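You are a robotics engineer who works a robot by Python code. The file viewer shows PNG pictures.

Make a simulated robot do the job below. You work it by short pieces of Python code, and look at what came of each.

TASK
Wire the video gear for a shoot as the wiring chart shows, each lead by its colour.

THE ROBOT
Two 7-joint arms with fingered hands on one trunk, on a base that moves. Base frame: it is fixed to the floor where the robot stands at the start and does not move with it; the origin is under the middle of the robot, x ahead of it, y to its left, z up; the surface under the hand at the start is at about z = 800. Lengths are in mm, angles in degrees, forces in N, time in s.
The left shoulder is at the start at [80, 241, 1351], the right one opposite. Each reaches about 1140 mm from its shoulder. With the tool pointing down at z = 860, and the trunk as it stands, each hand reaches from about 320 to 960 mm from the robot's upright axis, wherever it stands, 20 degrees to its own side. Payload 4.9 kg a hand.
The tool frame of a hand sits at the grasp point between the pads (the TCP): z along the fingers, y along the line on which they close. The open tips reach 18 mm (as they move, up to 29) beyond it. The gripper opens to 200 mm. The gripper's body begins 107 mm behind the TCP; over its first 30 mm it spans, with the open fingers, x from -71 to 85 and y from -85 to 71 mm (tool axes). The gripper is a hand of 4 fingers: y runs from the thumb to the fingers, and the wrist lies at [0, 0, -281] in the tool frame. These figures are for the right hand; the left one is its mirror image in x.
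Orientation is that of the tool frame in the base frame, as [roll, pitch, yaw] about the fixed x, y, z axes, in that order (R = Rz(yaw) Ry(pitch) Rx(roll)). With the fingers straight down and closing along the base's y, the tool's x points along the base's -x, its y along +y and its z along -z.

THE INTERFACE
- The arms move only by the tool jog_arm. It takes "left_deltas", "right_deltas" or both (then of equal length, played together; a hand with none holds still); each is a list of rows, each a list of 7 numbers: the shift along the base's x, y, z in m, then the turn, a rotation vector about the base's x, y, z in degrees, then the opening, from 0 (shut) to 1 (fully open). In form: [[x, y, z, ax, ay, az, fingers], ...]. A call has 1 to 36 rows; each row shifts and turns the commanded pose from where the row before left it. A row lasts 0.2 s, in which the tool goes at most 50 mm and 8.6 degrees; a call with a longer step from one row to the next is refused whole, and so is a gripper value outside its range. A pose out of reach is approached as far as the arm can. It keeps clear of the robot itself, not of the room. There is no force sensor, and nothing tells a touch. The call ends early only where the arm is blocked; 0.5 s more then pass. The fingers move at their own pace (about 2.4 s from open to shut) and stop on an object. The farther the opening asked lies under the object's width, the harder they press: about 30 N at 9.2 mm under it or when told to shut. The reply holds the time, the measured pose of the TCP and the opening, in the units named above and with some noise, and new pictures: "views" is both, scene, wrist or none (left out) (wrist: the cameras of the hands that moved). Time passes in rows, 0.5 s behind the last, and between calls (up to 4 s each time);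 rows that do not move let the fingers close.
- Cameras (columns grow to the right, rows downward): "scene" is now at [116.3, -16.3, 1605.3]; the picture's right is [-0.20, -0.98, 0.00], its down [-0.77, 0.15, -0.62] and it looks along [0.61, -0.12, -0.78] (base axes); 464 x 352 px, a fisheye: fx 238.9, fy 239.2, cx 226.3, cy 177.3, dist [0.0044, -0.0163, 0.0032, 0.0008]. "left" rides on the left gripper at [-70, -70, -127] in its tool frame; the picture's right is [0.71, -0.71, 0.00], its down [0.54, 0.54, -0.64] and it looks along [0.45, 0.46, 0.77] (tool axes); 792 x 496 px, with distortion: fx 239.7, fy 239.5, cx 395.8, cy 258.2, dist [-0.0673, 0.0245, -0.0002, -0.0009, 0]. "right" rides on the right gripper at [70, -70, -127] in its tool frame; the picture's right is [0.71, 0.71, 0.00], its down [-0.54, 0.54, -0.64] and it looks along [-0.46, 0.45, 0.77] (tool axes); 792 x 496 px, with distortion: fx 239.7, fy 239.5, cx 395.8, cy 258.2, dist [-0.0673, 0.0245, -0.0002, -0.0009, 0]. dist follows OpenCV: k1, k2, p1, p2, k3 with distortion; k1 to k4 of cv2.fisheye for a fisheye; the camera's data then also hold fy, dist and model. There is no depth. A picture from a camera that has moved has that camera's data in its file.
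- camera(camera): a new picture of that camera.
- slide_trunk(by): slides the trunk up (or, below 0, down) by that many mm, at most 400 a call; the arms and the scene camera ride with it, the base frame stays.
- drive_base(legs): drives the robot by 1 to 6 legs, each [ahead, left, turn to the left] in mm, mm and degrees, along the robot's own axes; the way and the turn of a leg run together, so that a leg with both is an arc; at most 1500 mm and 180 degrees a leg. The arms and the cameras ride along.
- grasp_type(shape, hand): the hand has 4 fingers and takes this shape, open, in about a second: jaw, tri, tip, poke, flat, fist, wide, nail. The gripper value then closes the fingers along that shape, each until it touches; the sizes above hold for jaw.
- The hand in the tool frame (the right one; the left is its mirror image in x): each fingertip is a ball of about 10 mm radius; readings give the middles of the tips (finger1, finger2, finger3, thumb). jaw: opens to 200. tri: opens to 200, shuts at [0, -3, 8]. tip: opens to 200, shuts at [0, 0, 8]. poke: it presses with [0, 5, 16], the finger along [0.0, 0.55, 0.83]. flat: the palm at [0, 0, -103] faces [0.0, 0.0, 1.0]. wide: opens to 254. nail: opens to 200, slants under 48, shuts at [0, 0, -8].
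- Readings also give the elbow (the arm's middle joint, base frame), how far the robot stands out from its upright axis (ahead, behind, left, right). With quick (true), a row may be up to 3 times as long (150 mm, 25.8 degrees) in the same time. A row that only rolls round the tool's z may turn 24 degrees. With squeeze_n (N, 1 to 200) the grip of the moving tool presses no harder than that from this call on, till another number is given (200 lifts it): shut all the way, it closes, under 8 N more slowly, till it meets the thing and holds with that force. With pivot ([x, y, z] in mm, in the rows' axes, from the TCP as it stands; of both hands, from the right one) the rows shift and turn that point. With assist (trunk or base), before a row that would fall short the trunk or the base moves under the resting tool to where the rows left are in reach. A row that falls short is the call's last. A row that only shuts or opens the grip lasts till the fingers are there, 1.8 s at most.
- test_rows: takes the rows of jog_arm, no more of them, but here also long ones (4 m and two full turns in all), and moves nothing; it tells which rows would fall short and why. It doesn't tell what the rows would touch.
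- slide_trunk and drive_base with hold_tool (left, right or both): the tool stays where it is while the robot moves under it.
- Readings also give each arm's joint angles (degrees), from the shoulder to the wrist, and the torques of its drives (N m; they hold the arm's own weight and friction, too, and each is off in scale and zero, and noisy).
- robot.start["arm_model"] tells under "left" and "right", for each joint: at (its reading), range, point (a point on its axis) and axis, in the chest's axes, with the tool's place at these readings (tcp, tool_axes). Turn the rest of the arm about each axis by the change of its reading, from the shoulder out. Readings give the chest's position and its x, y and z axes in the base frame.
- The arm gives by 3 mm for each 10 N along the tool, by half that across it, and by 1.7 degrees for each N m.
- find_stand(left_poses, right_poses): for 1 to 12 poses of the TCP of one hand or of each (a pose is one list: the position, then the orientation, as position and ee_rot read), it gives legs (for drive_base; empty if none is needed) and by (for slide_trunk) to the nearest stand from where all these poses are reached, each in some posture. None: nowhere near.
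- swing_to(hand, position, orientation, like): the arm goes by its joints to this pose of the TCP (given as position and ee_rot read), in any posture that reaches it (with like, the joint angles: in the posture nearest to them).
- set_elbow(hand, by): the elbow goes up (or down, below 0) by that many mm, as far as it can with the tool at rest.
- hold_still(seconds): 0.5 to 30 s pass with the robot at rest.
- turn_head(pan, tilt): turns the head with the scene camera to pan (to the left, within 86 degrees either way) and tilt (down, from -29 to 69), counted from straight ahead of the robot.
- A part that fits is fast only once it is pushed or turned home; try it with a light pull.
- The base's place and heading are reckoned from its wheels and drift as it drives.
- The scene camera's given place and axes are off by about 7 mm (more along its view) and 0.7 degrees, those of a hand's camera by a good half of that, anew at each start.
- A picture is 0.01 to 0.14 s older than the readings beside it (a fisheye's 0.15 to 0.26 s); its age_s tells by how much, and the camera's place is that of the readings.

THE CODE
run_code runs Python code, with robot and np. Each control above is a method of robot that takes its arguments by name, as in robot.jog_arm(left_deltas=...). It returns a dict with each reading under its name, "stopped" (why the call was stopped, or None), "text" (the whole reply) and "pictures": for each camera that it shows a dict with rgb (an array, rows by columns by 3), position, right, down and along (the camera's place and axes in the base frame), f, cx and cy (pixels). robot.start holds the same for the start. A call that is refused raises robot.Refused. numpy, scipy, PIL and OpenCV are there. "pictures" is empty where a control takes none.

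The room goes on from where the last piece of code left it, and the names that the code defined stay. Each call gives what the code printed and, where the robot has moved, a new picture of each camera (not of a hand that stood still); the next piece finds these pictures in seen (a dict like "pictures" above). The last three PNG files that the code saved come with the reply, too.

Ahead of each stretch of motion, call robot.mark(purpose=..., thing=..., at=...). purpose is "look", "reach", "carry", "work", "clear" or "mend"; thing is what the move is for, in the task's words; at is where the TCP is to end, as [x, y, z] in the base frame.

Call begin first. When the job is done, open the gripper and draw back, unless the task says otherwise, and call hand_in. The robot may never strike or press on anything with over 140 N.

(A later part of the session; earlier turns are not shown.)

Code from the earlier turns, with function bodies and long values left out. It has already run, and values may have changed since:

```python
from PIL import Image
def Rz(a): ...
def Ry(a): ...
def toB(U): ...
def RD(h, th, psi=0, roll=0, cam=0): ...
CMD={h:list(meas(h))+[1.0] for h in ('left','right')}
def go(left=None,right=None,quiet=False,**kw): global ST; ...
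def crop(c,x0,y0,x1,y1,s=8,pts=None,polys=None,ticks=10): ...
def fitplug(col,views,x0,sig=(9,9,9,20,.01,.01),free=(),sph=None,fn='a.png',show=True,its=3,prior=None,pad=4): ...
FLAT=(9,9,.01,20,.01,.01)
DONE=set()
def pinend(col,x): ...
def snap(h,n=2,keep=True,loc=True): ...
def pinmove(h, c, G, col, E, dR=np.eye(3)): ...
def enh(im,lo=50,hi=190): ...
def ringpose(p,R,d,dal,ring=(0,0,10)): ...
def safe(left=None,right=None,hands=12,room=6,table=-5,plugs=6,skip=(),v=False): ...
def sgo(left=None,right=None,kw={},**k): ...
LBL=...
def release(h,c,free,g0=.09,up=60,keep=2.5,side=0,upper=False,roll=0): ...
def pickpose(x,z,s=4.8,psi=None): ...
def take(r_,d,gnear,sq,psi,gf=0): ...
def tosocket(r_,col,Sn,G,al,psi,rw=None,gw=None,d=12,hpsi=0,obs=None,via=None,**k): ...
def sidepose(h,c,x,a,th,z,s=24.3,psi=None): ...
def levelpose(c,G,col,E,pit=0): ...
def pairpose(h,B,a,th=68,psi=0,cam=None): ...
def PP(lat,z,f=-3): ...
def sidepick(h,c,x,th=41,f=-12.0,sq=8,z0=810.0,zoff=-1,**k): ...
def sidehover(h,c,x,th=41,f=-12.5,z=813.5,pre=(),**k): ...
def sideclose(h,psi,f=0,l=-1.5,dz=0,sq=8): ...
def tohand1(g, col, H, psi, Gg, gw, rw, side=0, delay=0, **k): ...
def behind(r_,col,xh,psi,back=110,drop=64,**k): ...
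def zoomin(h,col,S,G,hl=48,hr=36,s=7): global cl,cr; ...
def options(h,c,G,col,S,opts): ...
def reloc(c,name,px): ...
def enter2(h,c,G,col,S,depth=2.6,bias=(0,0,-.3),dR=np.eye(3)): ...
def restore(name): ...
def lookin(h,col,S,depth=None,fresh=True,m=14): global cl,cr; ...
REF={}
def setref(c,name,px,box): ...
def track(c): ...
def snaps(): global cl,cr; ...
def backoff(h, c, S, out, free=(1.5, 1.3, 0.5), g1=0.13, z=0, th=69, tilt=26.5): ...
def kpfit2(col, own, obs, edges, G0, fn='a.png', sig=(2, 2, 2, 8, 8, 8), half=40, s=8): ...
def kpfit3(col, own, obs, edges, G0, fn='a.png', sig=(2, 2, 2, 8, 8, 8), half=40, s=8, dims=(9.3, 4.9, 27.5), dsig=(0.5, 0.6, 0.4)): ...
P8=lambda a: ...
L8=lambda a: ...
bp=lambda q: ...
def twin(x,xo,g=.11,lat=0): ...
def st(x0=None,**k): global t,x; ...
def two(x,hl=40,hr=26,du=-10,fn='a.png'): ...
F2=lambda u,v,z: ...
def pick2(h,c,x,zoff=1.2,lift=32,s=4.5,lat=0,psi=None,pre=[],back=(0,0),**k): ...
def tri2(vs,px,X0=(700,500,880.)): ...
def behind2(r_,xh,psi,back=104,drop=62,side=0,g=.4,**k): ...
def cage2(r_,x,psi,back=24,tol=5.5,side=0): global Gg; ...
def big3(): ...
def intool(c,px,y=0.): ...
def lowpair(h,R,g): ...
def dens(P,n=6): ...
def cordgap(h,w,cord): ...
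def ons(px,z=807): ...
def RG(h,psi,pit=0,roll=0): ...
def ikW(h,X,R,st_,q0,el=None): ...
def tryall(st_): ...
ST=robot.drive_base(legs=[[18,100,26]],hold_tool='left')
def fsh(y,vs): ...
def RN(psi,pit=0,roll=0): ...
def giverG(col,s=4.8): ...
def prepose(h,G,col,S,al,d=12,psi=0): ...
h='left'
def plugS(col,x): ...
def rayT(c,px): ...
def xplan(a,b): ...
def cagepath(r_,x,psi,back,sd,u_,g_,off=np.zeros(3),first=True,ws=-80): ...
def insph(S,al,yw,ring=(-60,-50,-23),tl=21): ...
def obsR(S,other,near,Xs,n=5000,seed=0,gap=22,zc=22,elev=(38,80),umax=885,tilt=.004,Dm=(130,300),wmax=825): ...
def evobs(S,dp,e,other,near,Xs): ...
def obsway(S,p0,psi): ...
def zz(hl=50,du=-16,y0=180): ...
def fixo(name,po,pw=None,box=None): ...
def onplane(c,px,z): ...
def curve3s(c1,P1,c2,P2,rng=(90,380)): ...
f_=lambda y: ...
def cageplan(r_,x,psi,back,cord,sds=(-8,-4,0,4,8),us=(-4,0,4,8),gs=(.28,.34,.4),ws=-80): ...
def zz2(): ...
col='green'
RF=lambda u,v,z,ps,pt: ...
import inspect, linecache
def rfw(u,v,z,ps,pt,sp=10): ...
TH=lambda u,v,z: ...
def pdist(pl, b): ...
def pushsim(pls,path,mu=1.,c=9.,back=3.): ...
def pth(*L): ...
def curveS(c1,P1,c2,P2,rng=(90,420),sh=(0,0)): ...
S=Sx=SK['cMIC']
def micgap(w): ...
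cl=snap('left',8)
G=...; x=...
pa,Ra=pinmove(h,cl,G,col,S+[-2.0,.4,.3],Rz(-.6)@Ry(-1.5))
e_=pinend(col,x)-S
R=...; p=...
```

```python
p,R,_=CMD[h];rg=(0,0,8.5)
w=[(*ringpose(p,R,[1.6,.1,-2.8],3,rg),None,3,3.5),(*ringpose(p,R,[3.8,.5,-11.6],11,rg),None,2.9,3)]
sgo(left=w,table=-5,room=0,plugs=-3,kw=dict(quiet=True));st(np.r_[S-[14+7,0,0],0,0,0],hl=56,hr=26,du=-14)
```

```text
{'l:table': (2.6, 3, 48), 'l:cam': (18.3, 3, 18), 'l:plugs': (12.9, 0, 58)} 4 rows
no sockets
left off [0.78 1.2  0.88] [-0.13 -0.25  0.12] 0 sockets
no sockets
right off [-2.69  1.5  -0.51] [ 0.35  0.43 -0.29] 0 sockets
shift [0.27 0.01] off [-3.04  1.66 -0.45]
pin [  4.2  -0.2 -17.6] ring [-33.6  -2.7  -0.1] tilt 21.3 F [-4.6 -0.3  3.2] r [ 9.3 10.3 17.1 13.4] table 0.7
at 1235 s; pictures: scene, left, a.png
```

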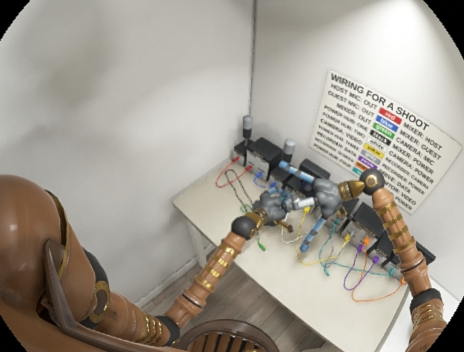

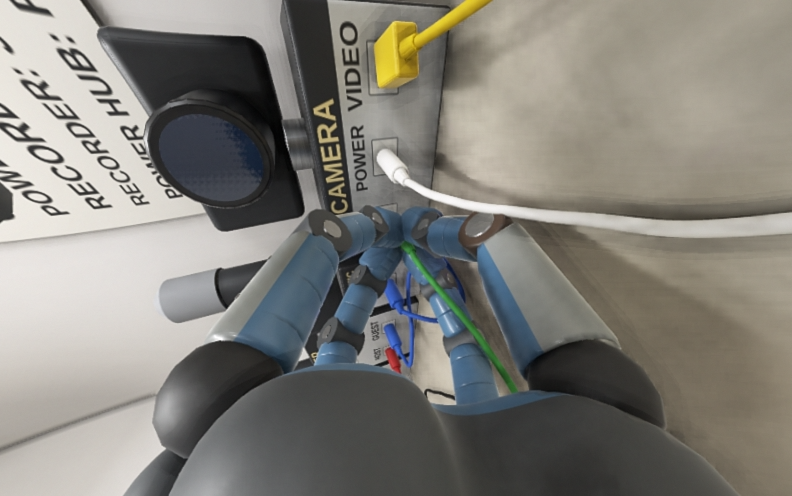

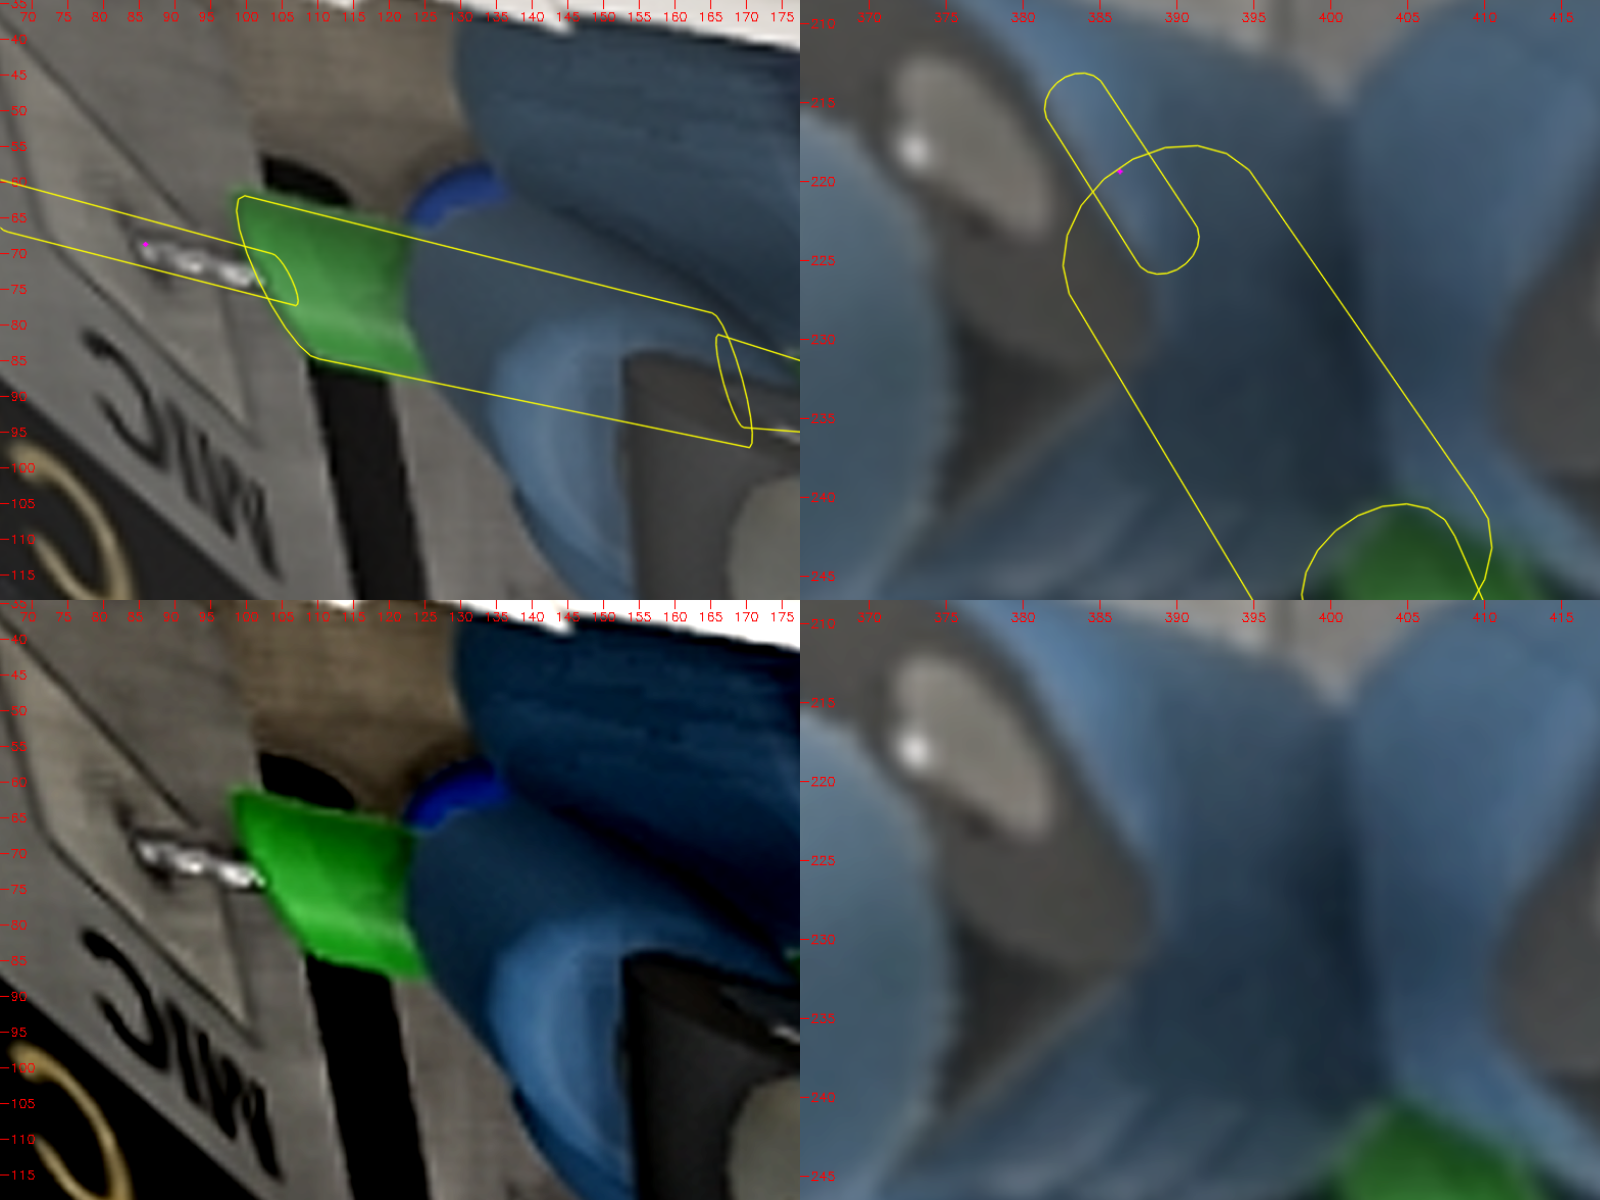

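```python
p,R,_=CMD[h]
w=[(*ringpose(p,R,[3,1.2,.5],.6,rg),None,2,3),(*ringpose(p,R,[12.5,1.4,.7],1,rg),None,2.5,3)]
go(left=w,quiet=True);st(np.r_[S-[14,0,0],0,0,0],hl=44,hr=26,du=-8)
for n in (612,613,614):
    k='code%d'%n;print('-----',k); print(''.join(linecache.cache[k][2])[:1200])
```

```text
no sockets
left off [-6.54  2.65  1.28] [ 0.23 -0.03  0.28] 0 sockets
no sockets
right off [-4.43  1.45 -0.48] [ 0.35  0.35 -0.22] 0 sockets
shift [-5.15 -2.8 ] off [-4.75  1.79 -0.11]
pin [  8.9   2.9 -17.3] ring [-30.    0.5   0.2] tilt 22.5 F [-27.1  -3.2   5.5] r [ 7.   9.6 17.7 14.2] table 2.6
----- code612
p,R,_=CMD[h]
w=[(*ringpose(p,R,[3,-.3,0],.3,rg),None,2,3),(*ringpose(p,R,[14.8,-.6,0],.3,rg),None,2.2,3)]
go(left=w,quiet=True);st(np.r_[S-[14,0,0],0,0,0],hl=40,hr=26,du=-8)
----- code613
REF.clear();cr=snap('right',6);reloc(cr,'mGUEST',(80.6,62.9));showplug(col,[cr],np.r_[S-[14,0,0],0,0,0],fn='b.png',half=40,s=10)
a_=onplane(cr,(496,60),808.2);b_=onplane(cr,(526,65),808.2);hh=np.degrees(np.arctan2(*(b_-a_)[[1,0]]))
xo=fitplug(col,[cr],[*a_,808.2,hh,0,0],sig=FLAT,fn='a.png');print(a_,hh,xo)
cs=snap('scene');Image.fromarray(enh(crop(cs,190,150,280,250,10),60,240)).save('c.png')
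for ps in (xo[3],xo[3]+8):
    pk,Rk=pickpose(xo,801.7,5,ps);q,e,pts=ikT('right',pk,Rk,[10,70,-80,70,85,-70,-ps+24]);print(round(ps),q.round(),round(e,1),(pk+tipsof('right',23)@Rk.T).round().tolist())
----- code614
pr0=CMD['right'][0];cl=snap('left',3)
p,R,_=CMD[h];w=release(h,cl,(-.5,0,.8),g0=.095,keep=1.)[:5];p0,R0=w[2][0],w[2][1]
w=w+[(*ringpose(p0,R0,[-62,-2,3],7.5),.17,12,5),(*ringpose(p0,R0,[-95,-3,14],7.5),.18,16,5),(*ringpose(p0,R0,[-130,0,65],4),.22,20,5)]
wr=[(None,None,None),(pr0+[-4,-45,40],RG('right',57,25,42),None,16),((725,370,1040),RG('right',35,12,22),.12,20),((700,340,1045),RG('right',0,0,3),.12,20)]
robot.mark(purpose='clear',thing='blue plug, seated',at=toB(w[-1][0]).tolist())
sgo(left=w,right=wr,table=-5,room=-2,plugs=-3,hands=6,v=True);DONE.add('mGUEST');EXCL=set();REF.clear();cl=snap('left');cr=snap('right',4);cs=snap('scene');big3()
at 1237 s; pictures: scene, left, a.png
```

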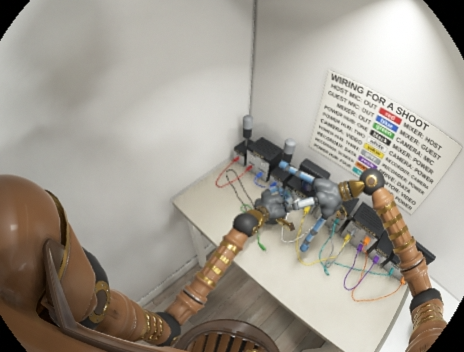

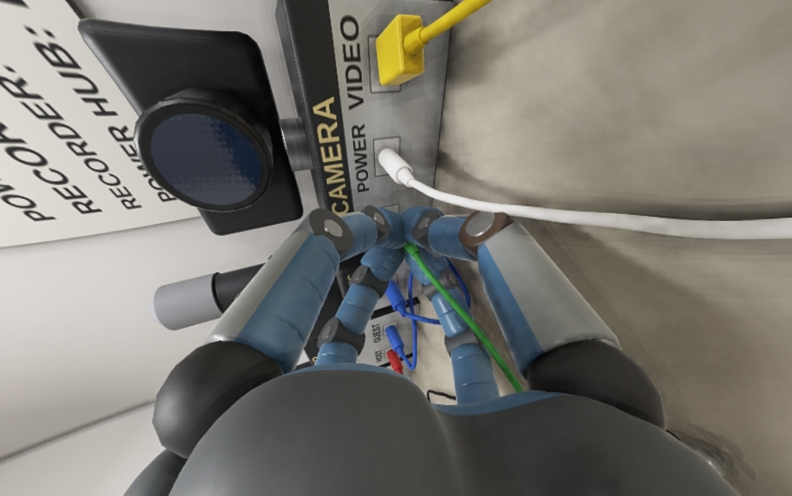

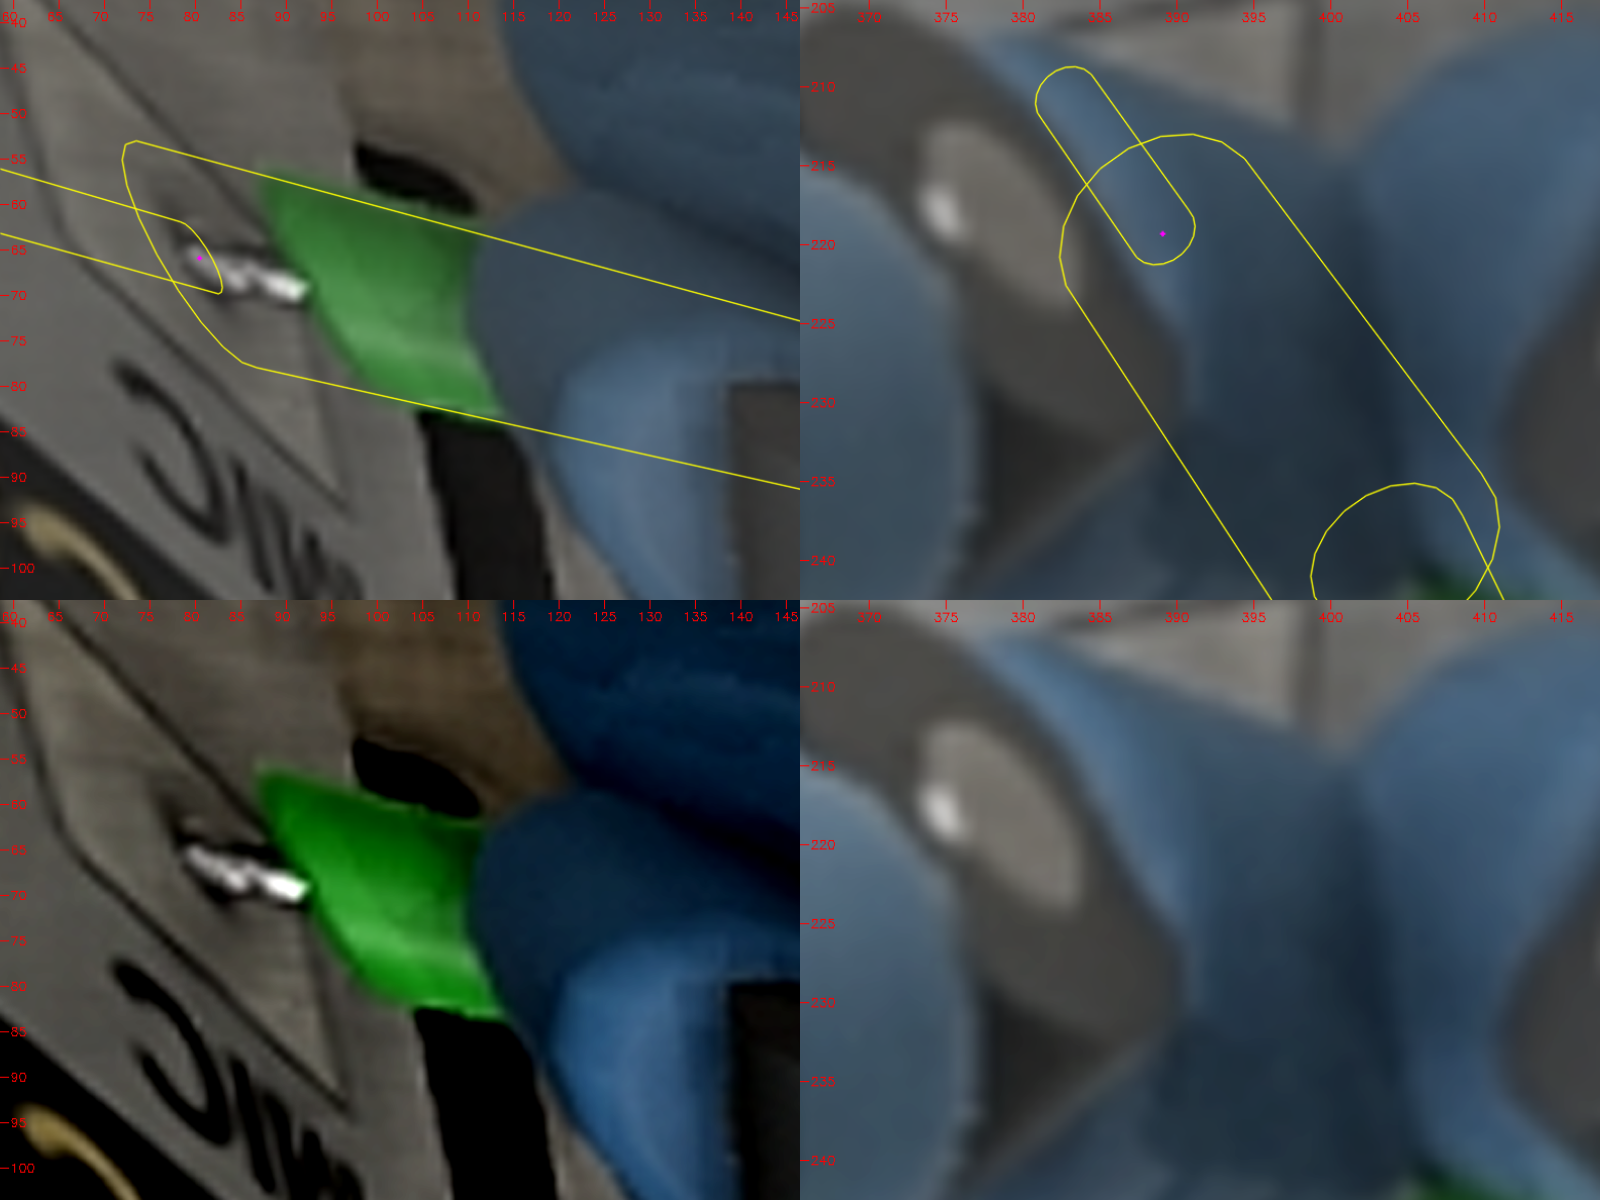

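```python
def cagec():
    t_=np.array(ST['left_fingertips']);p_,R_=cl['tcp'];c_=np.array([(t_[0,0]+t_[2,0])/2,(t_[1,1]+t_[3,1])/2,t_[:,2].mean()]);return (p_+R_@c_-S).round(1)
print(cagec());p,R,_=CMD[h]
go(left=[(p+[-2.5,-1.2,2.2],R,None,2),(p+[0,-1.5,2.6],R,None,1.5)],quiet=True);st(np.r_[S-[14,0,0],0,0,0],hl=44,hr=34,du=-8);print(cagec())
```

```text
[-30.8   2.1  -1.5]
no sockets
left off [-2.6   2.19 -0.39] [0.11 0.14 0.35] 0 sockets
no sockets
right off [-3.94  1.68 -0.66] [ 0.31  0.37 -0.26] 0 sockets
shift [ 0.65 -0.18] off [-3.16  1.58 -0.38]
pin [ 12.8   0.9 -16.5] ring [-25.8  -1.6   1.1] tilt 22.6 F [-15.8  -1.1   2.7] r [ 7.5  9.6 17.7 14.2] table 3.6
[-26.5  -0.   -0.5]
at 1238 s; pictures: scene, left, a.png
```

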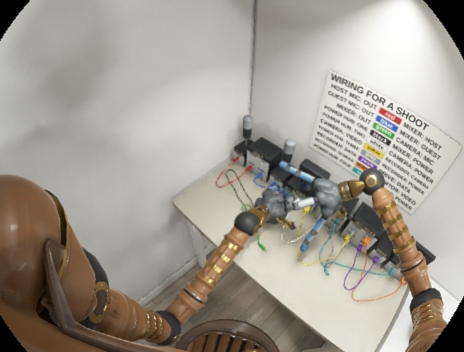

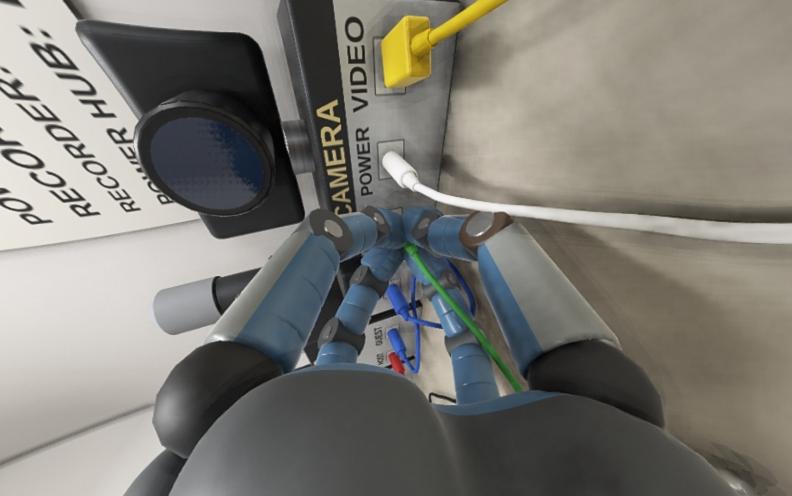

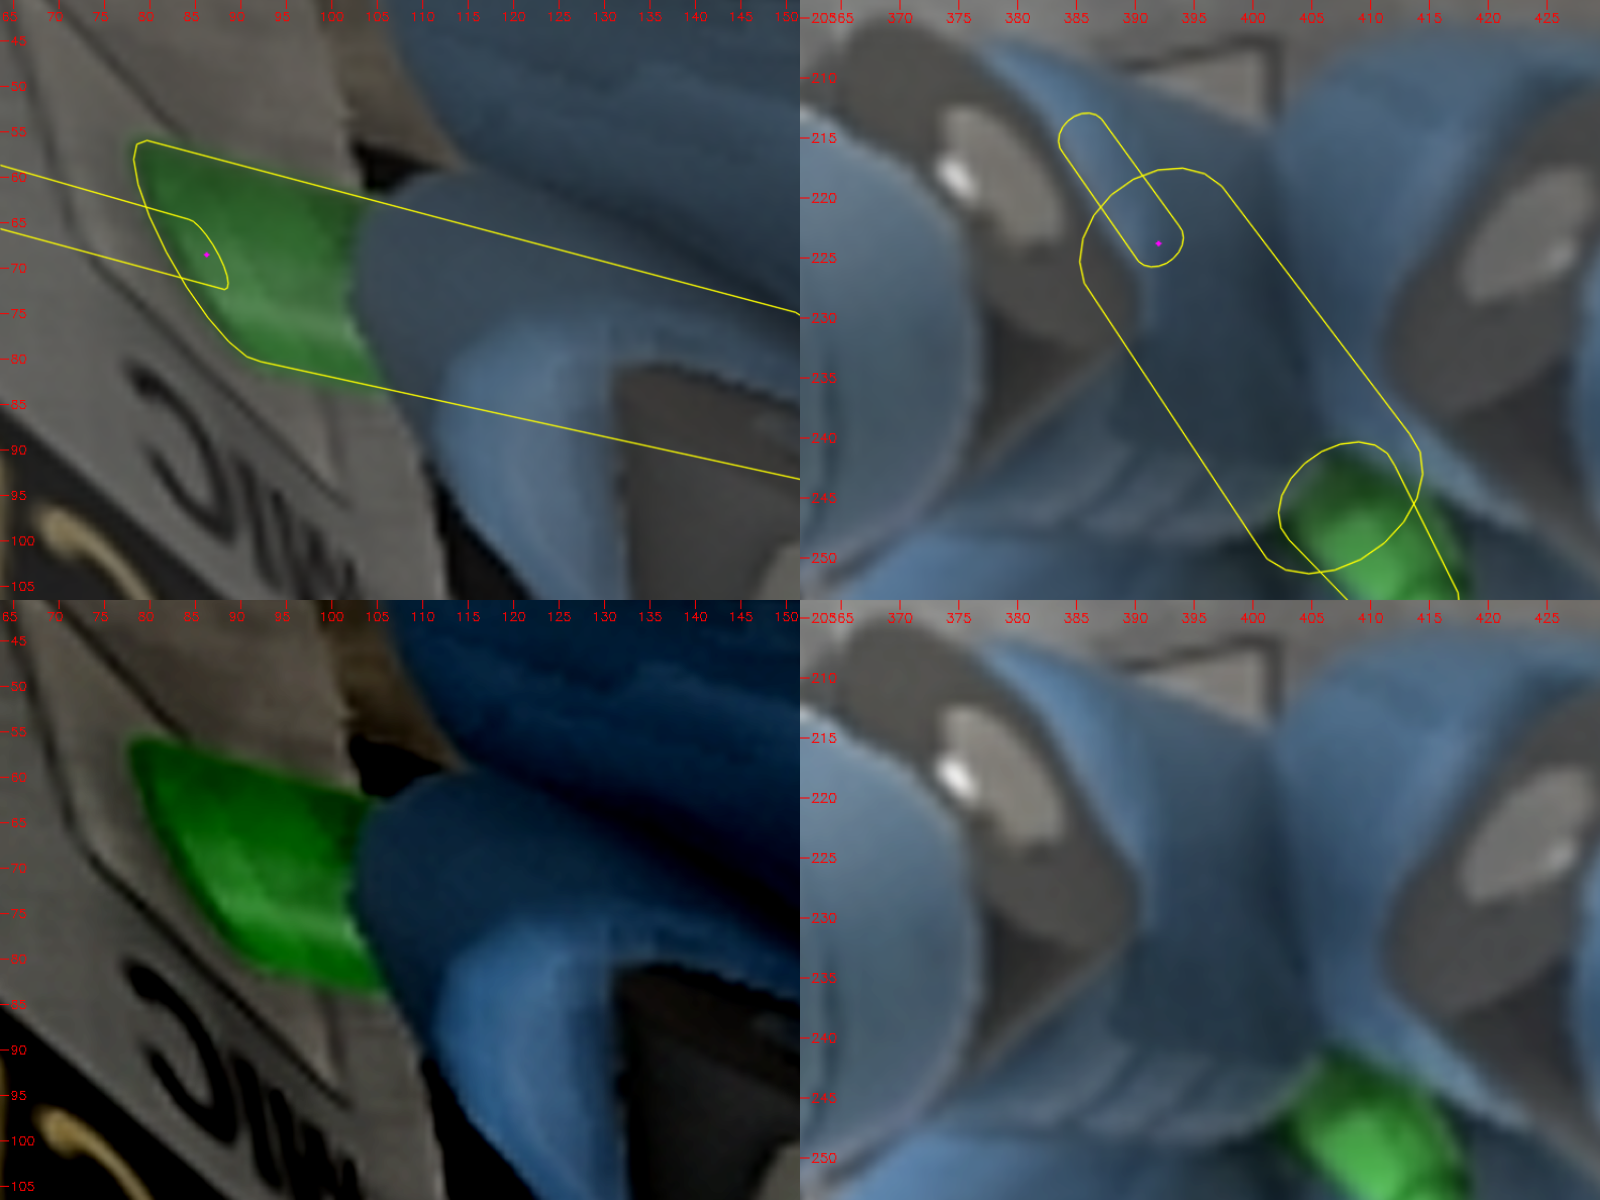

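```python
p,R,_=CMD[h];go(left=[(p+[2,0,0],R,None,2)],quiet=True);st(np.r_[S-[14,0,0],0,0,0],hl=44,hr=34,du=-8);print(cagec())
cr=snap('right',6); Image.fromarray(cr['rgb']).resize((1584,992),Image.BICUBIC).save('b.png'); cs=snap('scene',6); Image.fromarray(enh(crop(cs,205,170,315,270,10),40,240)).save('c.png')
```

```text
no sockets
left off [-3.95  2.51 -0.13] [0.13 0.12 0.36] 0 sockets
no sockets
right off [-4.37  2.41 -0.28] [ 0.36  0.36 -0.24] 0 sockets
shift [-1.78 -1.37] off [-3.68  2.06 -0.45]
pin [ 13.4   1.3 -16.2] ring [-25.5  -1.3   1.5] tilt 22.6 F [-21.6  -2.    2.7] r [ 7.5  9.6 17.7 14.2] table 3.9
[-26.2   0.3  -0.1]
no sockets
right off [-4.37  2.41 -0.28] [ 0.36  0.36 -0.24] 0 sockets
at 1238 s; pictures: scene, a.png, b.png, c.png
```

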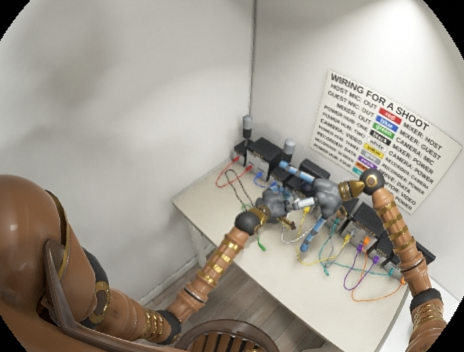

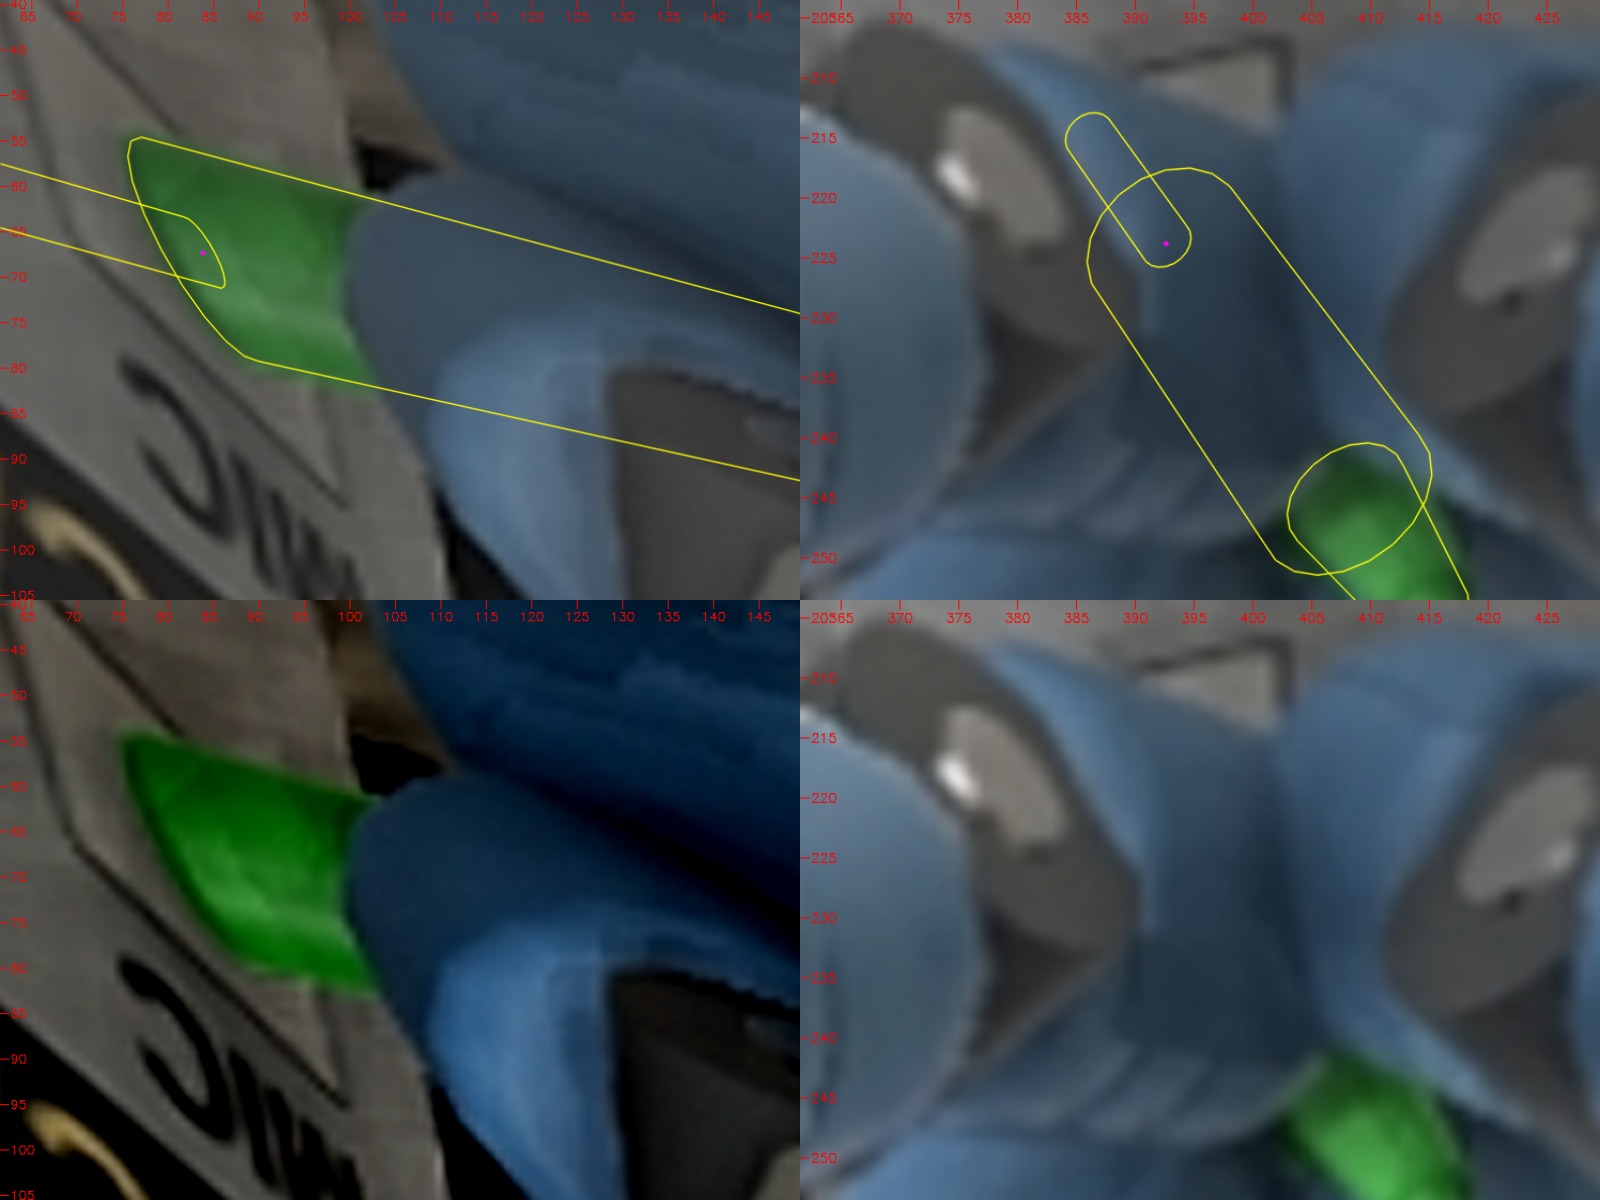

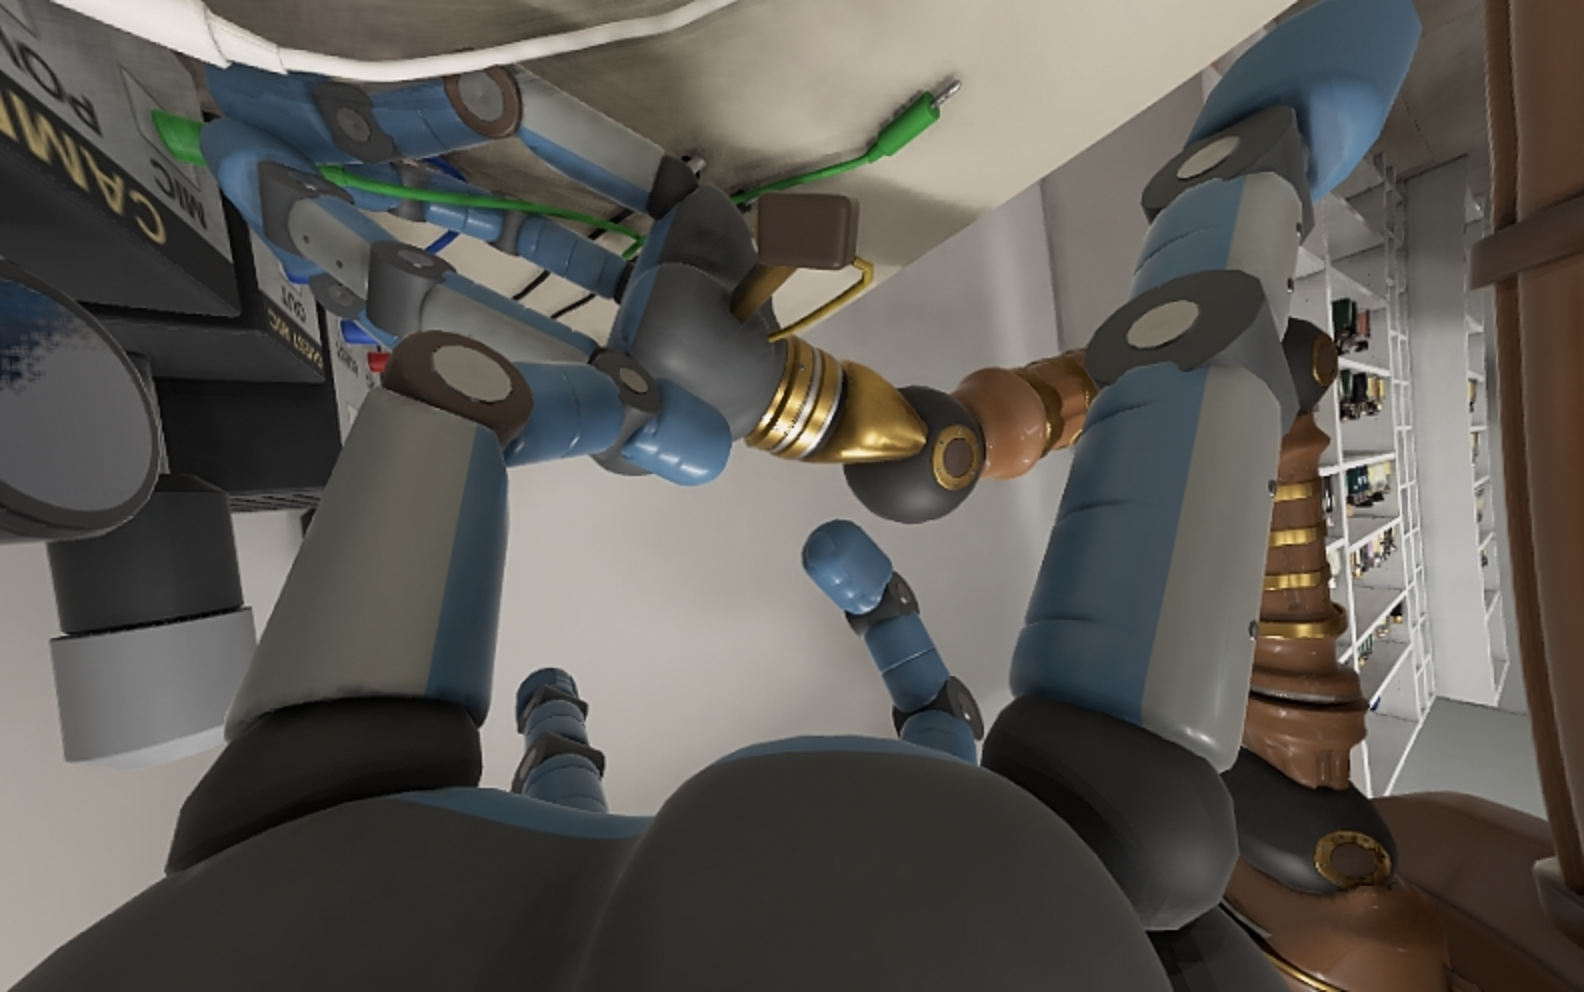

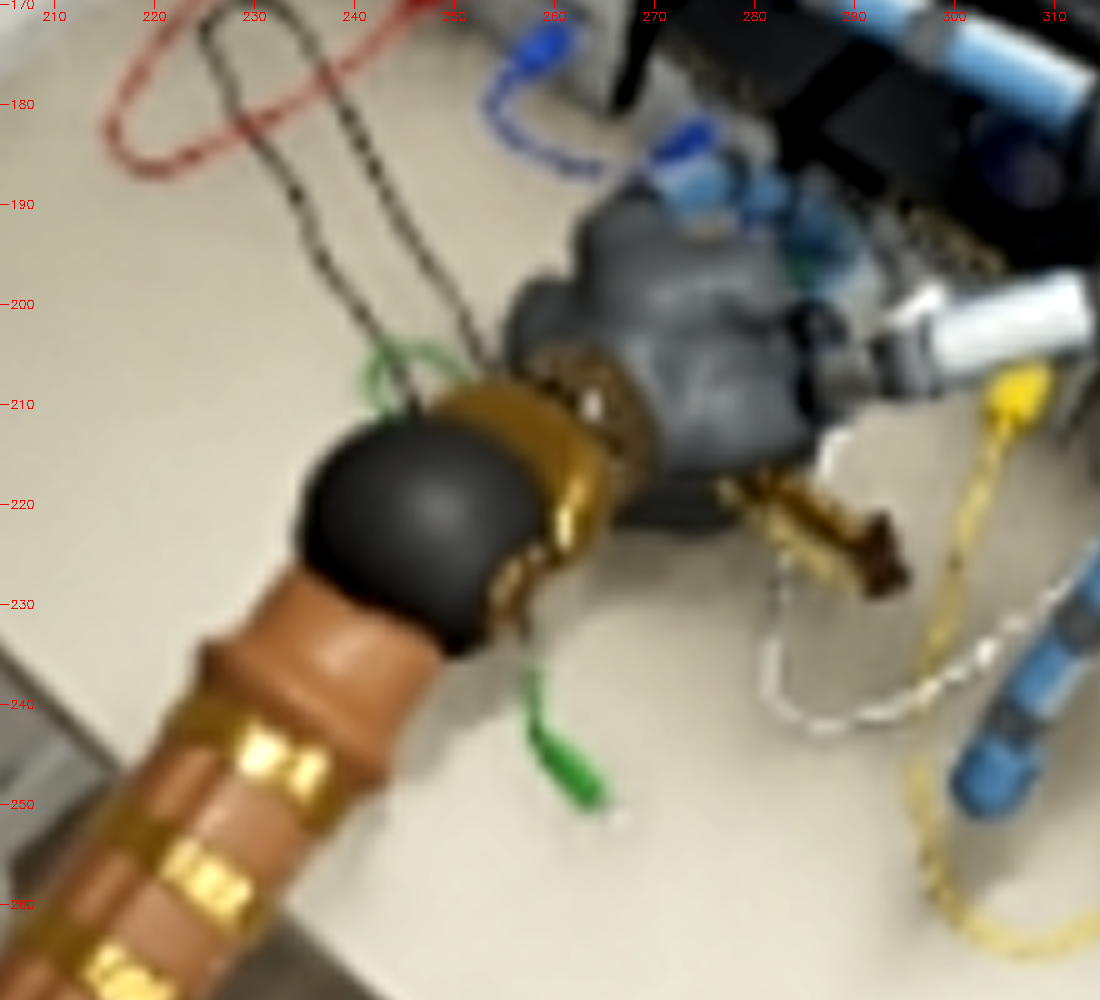

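```python
a_=onplane(cr,(455,62),807.2);b_=onplane(cr,(476,44),807.2);hh=np.degrees(np.arctan2(*(b_-a_)[[1,0]]))
xo=fitplug(col,[cr],[*a_,807.2,hh,0,0],sig=FLAT,fn='a.png');print(a_,hh,xo)
pr0=CMD['right'][0];cl=snap('left',3)
p,R,_=CMD[h];w=release(h,cl,(.5,1.5,0),g0=.08,keep=1.)[:5];p0,R0=w[2][0],w[2][1]
w=w+[(*ringpose(p0,R0,[-42,3,16],8),.2,10,5),(*ringpose(p0,R0,[-66,14,62],5),.24,18,5),((735,490,965),RD('left',72,3,0,90),.3,26,5),((610,595,985),RD('left',76,5,0,90),.3,28,5)]
ph,Rh=pickpose(xo,840,6.);ph=ph+[2.5,-1,1]
wr=[(None,None,None),(pr0+[-6,-45,40],RG('right',57,25,42),None,16),((715,250,1035),RG('right',30,10,20),.11,20),((690,265,1010),RN(-15),.11,20,8.4),((668,295,930),RN(-65),.11,22,8.4),(ph,Rh,.11,18,8.4)]
robot.mark(purpose='clear',thing='green plug, seated',at=toB(w[-1][0]).tolist())
safe(left=w,right=wr,table=-5,room=-2,plugs=-3,hands=6,v=True)
```

```text
[652.6  321.41] -96.70000189764004 [653.45 323.91 807.2  -98.51   0.    -0.  ]
no sockets
left off [-3.95  2.51 -0.13] [0.13 0.12 0.36] 0 sockets
{'l:table': (3.7, 0, 48), 'l:gmic': (19.6, 1, 23), 'l:cam': (6.0, 1, 0), 'l:plugs': (8.5, 0, 59), 'b:hands': (21.7, 0, 78, 54)} 30 rows
left [ 13. -18. -31. 104.   7. -63.  -6.   0.] [ 29.  -2.   3. 134.  58. -36.  35.   0.]
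right [  29.   47.  -92.  105.   51. -115.  -94.    0.] [ 59.  58. -71. 132.  93. -77. 112.   0.]
at 1238 s; pictures: scene, a.png
```

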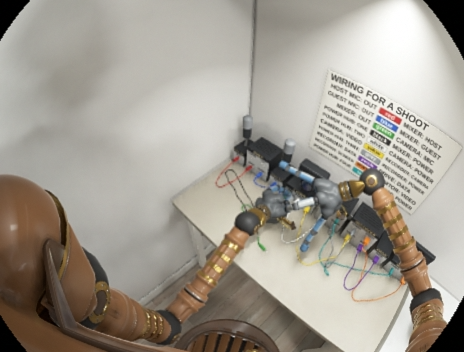

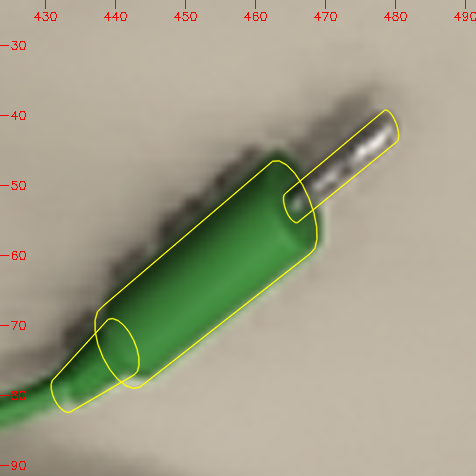

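```python
wA,wB=w[:7],w[7:];wrA,wrB=wr[:3],wr[3:]
sgo(left=wA,right=wrA,table=-5,room=-2,plugs=-3,hands=6,kw=dict(squeeze_n=200));DONE.add('cMIC');EXCL=set();REF.clear();cl=snap('left',3);cr=snap('right',3);cs=snap('scene');big3()
```

```text
{'l:table': (3.7, 0, 48), 'l:gmic': (19.6, 1, 23), 'l:cam': (6.0, 1, 0), 'l:plugs': (8.5, 0, 59), 'b:hands': (21.7, 0, 78, 54)} 12 rows
left pos [809.67 404.16 909.  ] err [ 1.81  1.58 -0.26] rot [0.26 0.1  0.26] gap 47.9 q [ 14.5  -7.1 -27.4 121.9   9.6 -54.3  30.9] el [180.17 302.8  900.3 ]
right pos [ 712.98  250.85 1033.9 ] err [-2.02  0.85 -1.1 ] rot [ 0.32 -0.16  0.04] gap 21.5 q [ 50.8  62.5 -83.7 133.6  69.6 -90.4 -19.6] el [ 762.77 -239.71 1147.7 ]
left off [ 1.46  2.31 -1.12] [0.22 0.13 0.23] 1 sockets
right off [-2.52  1.29 -0.79] [ 0.41 -0.12  0.04] 1 sockets
at 1242 s; pictures: scene, right, left, a.png, b.png, c.png
```

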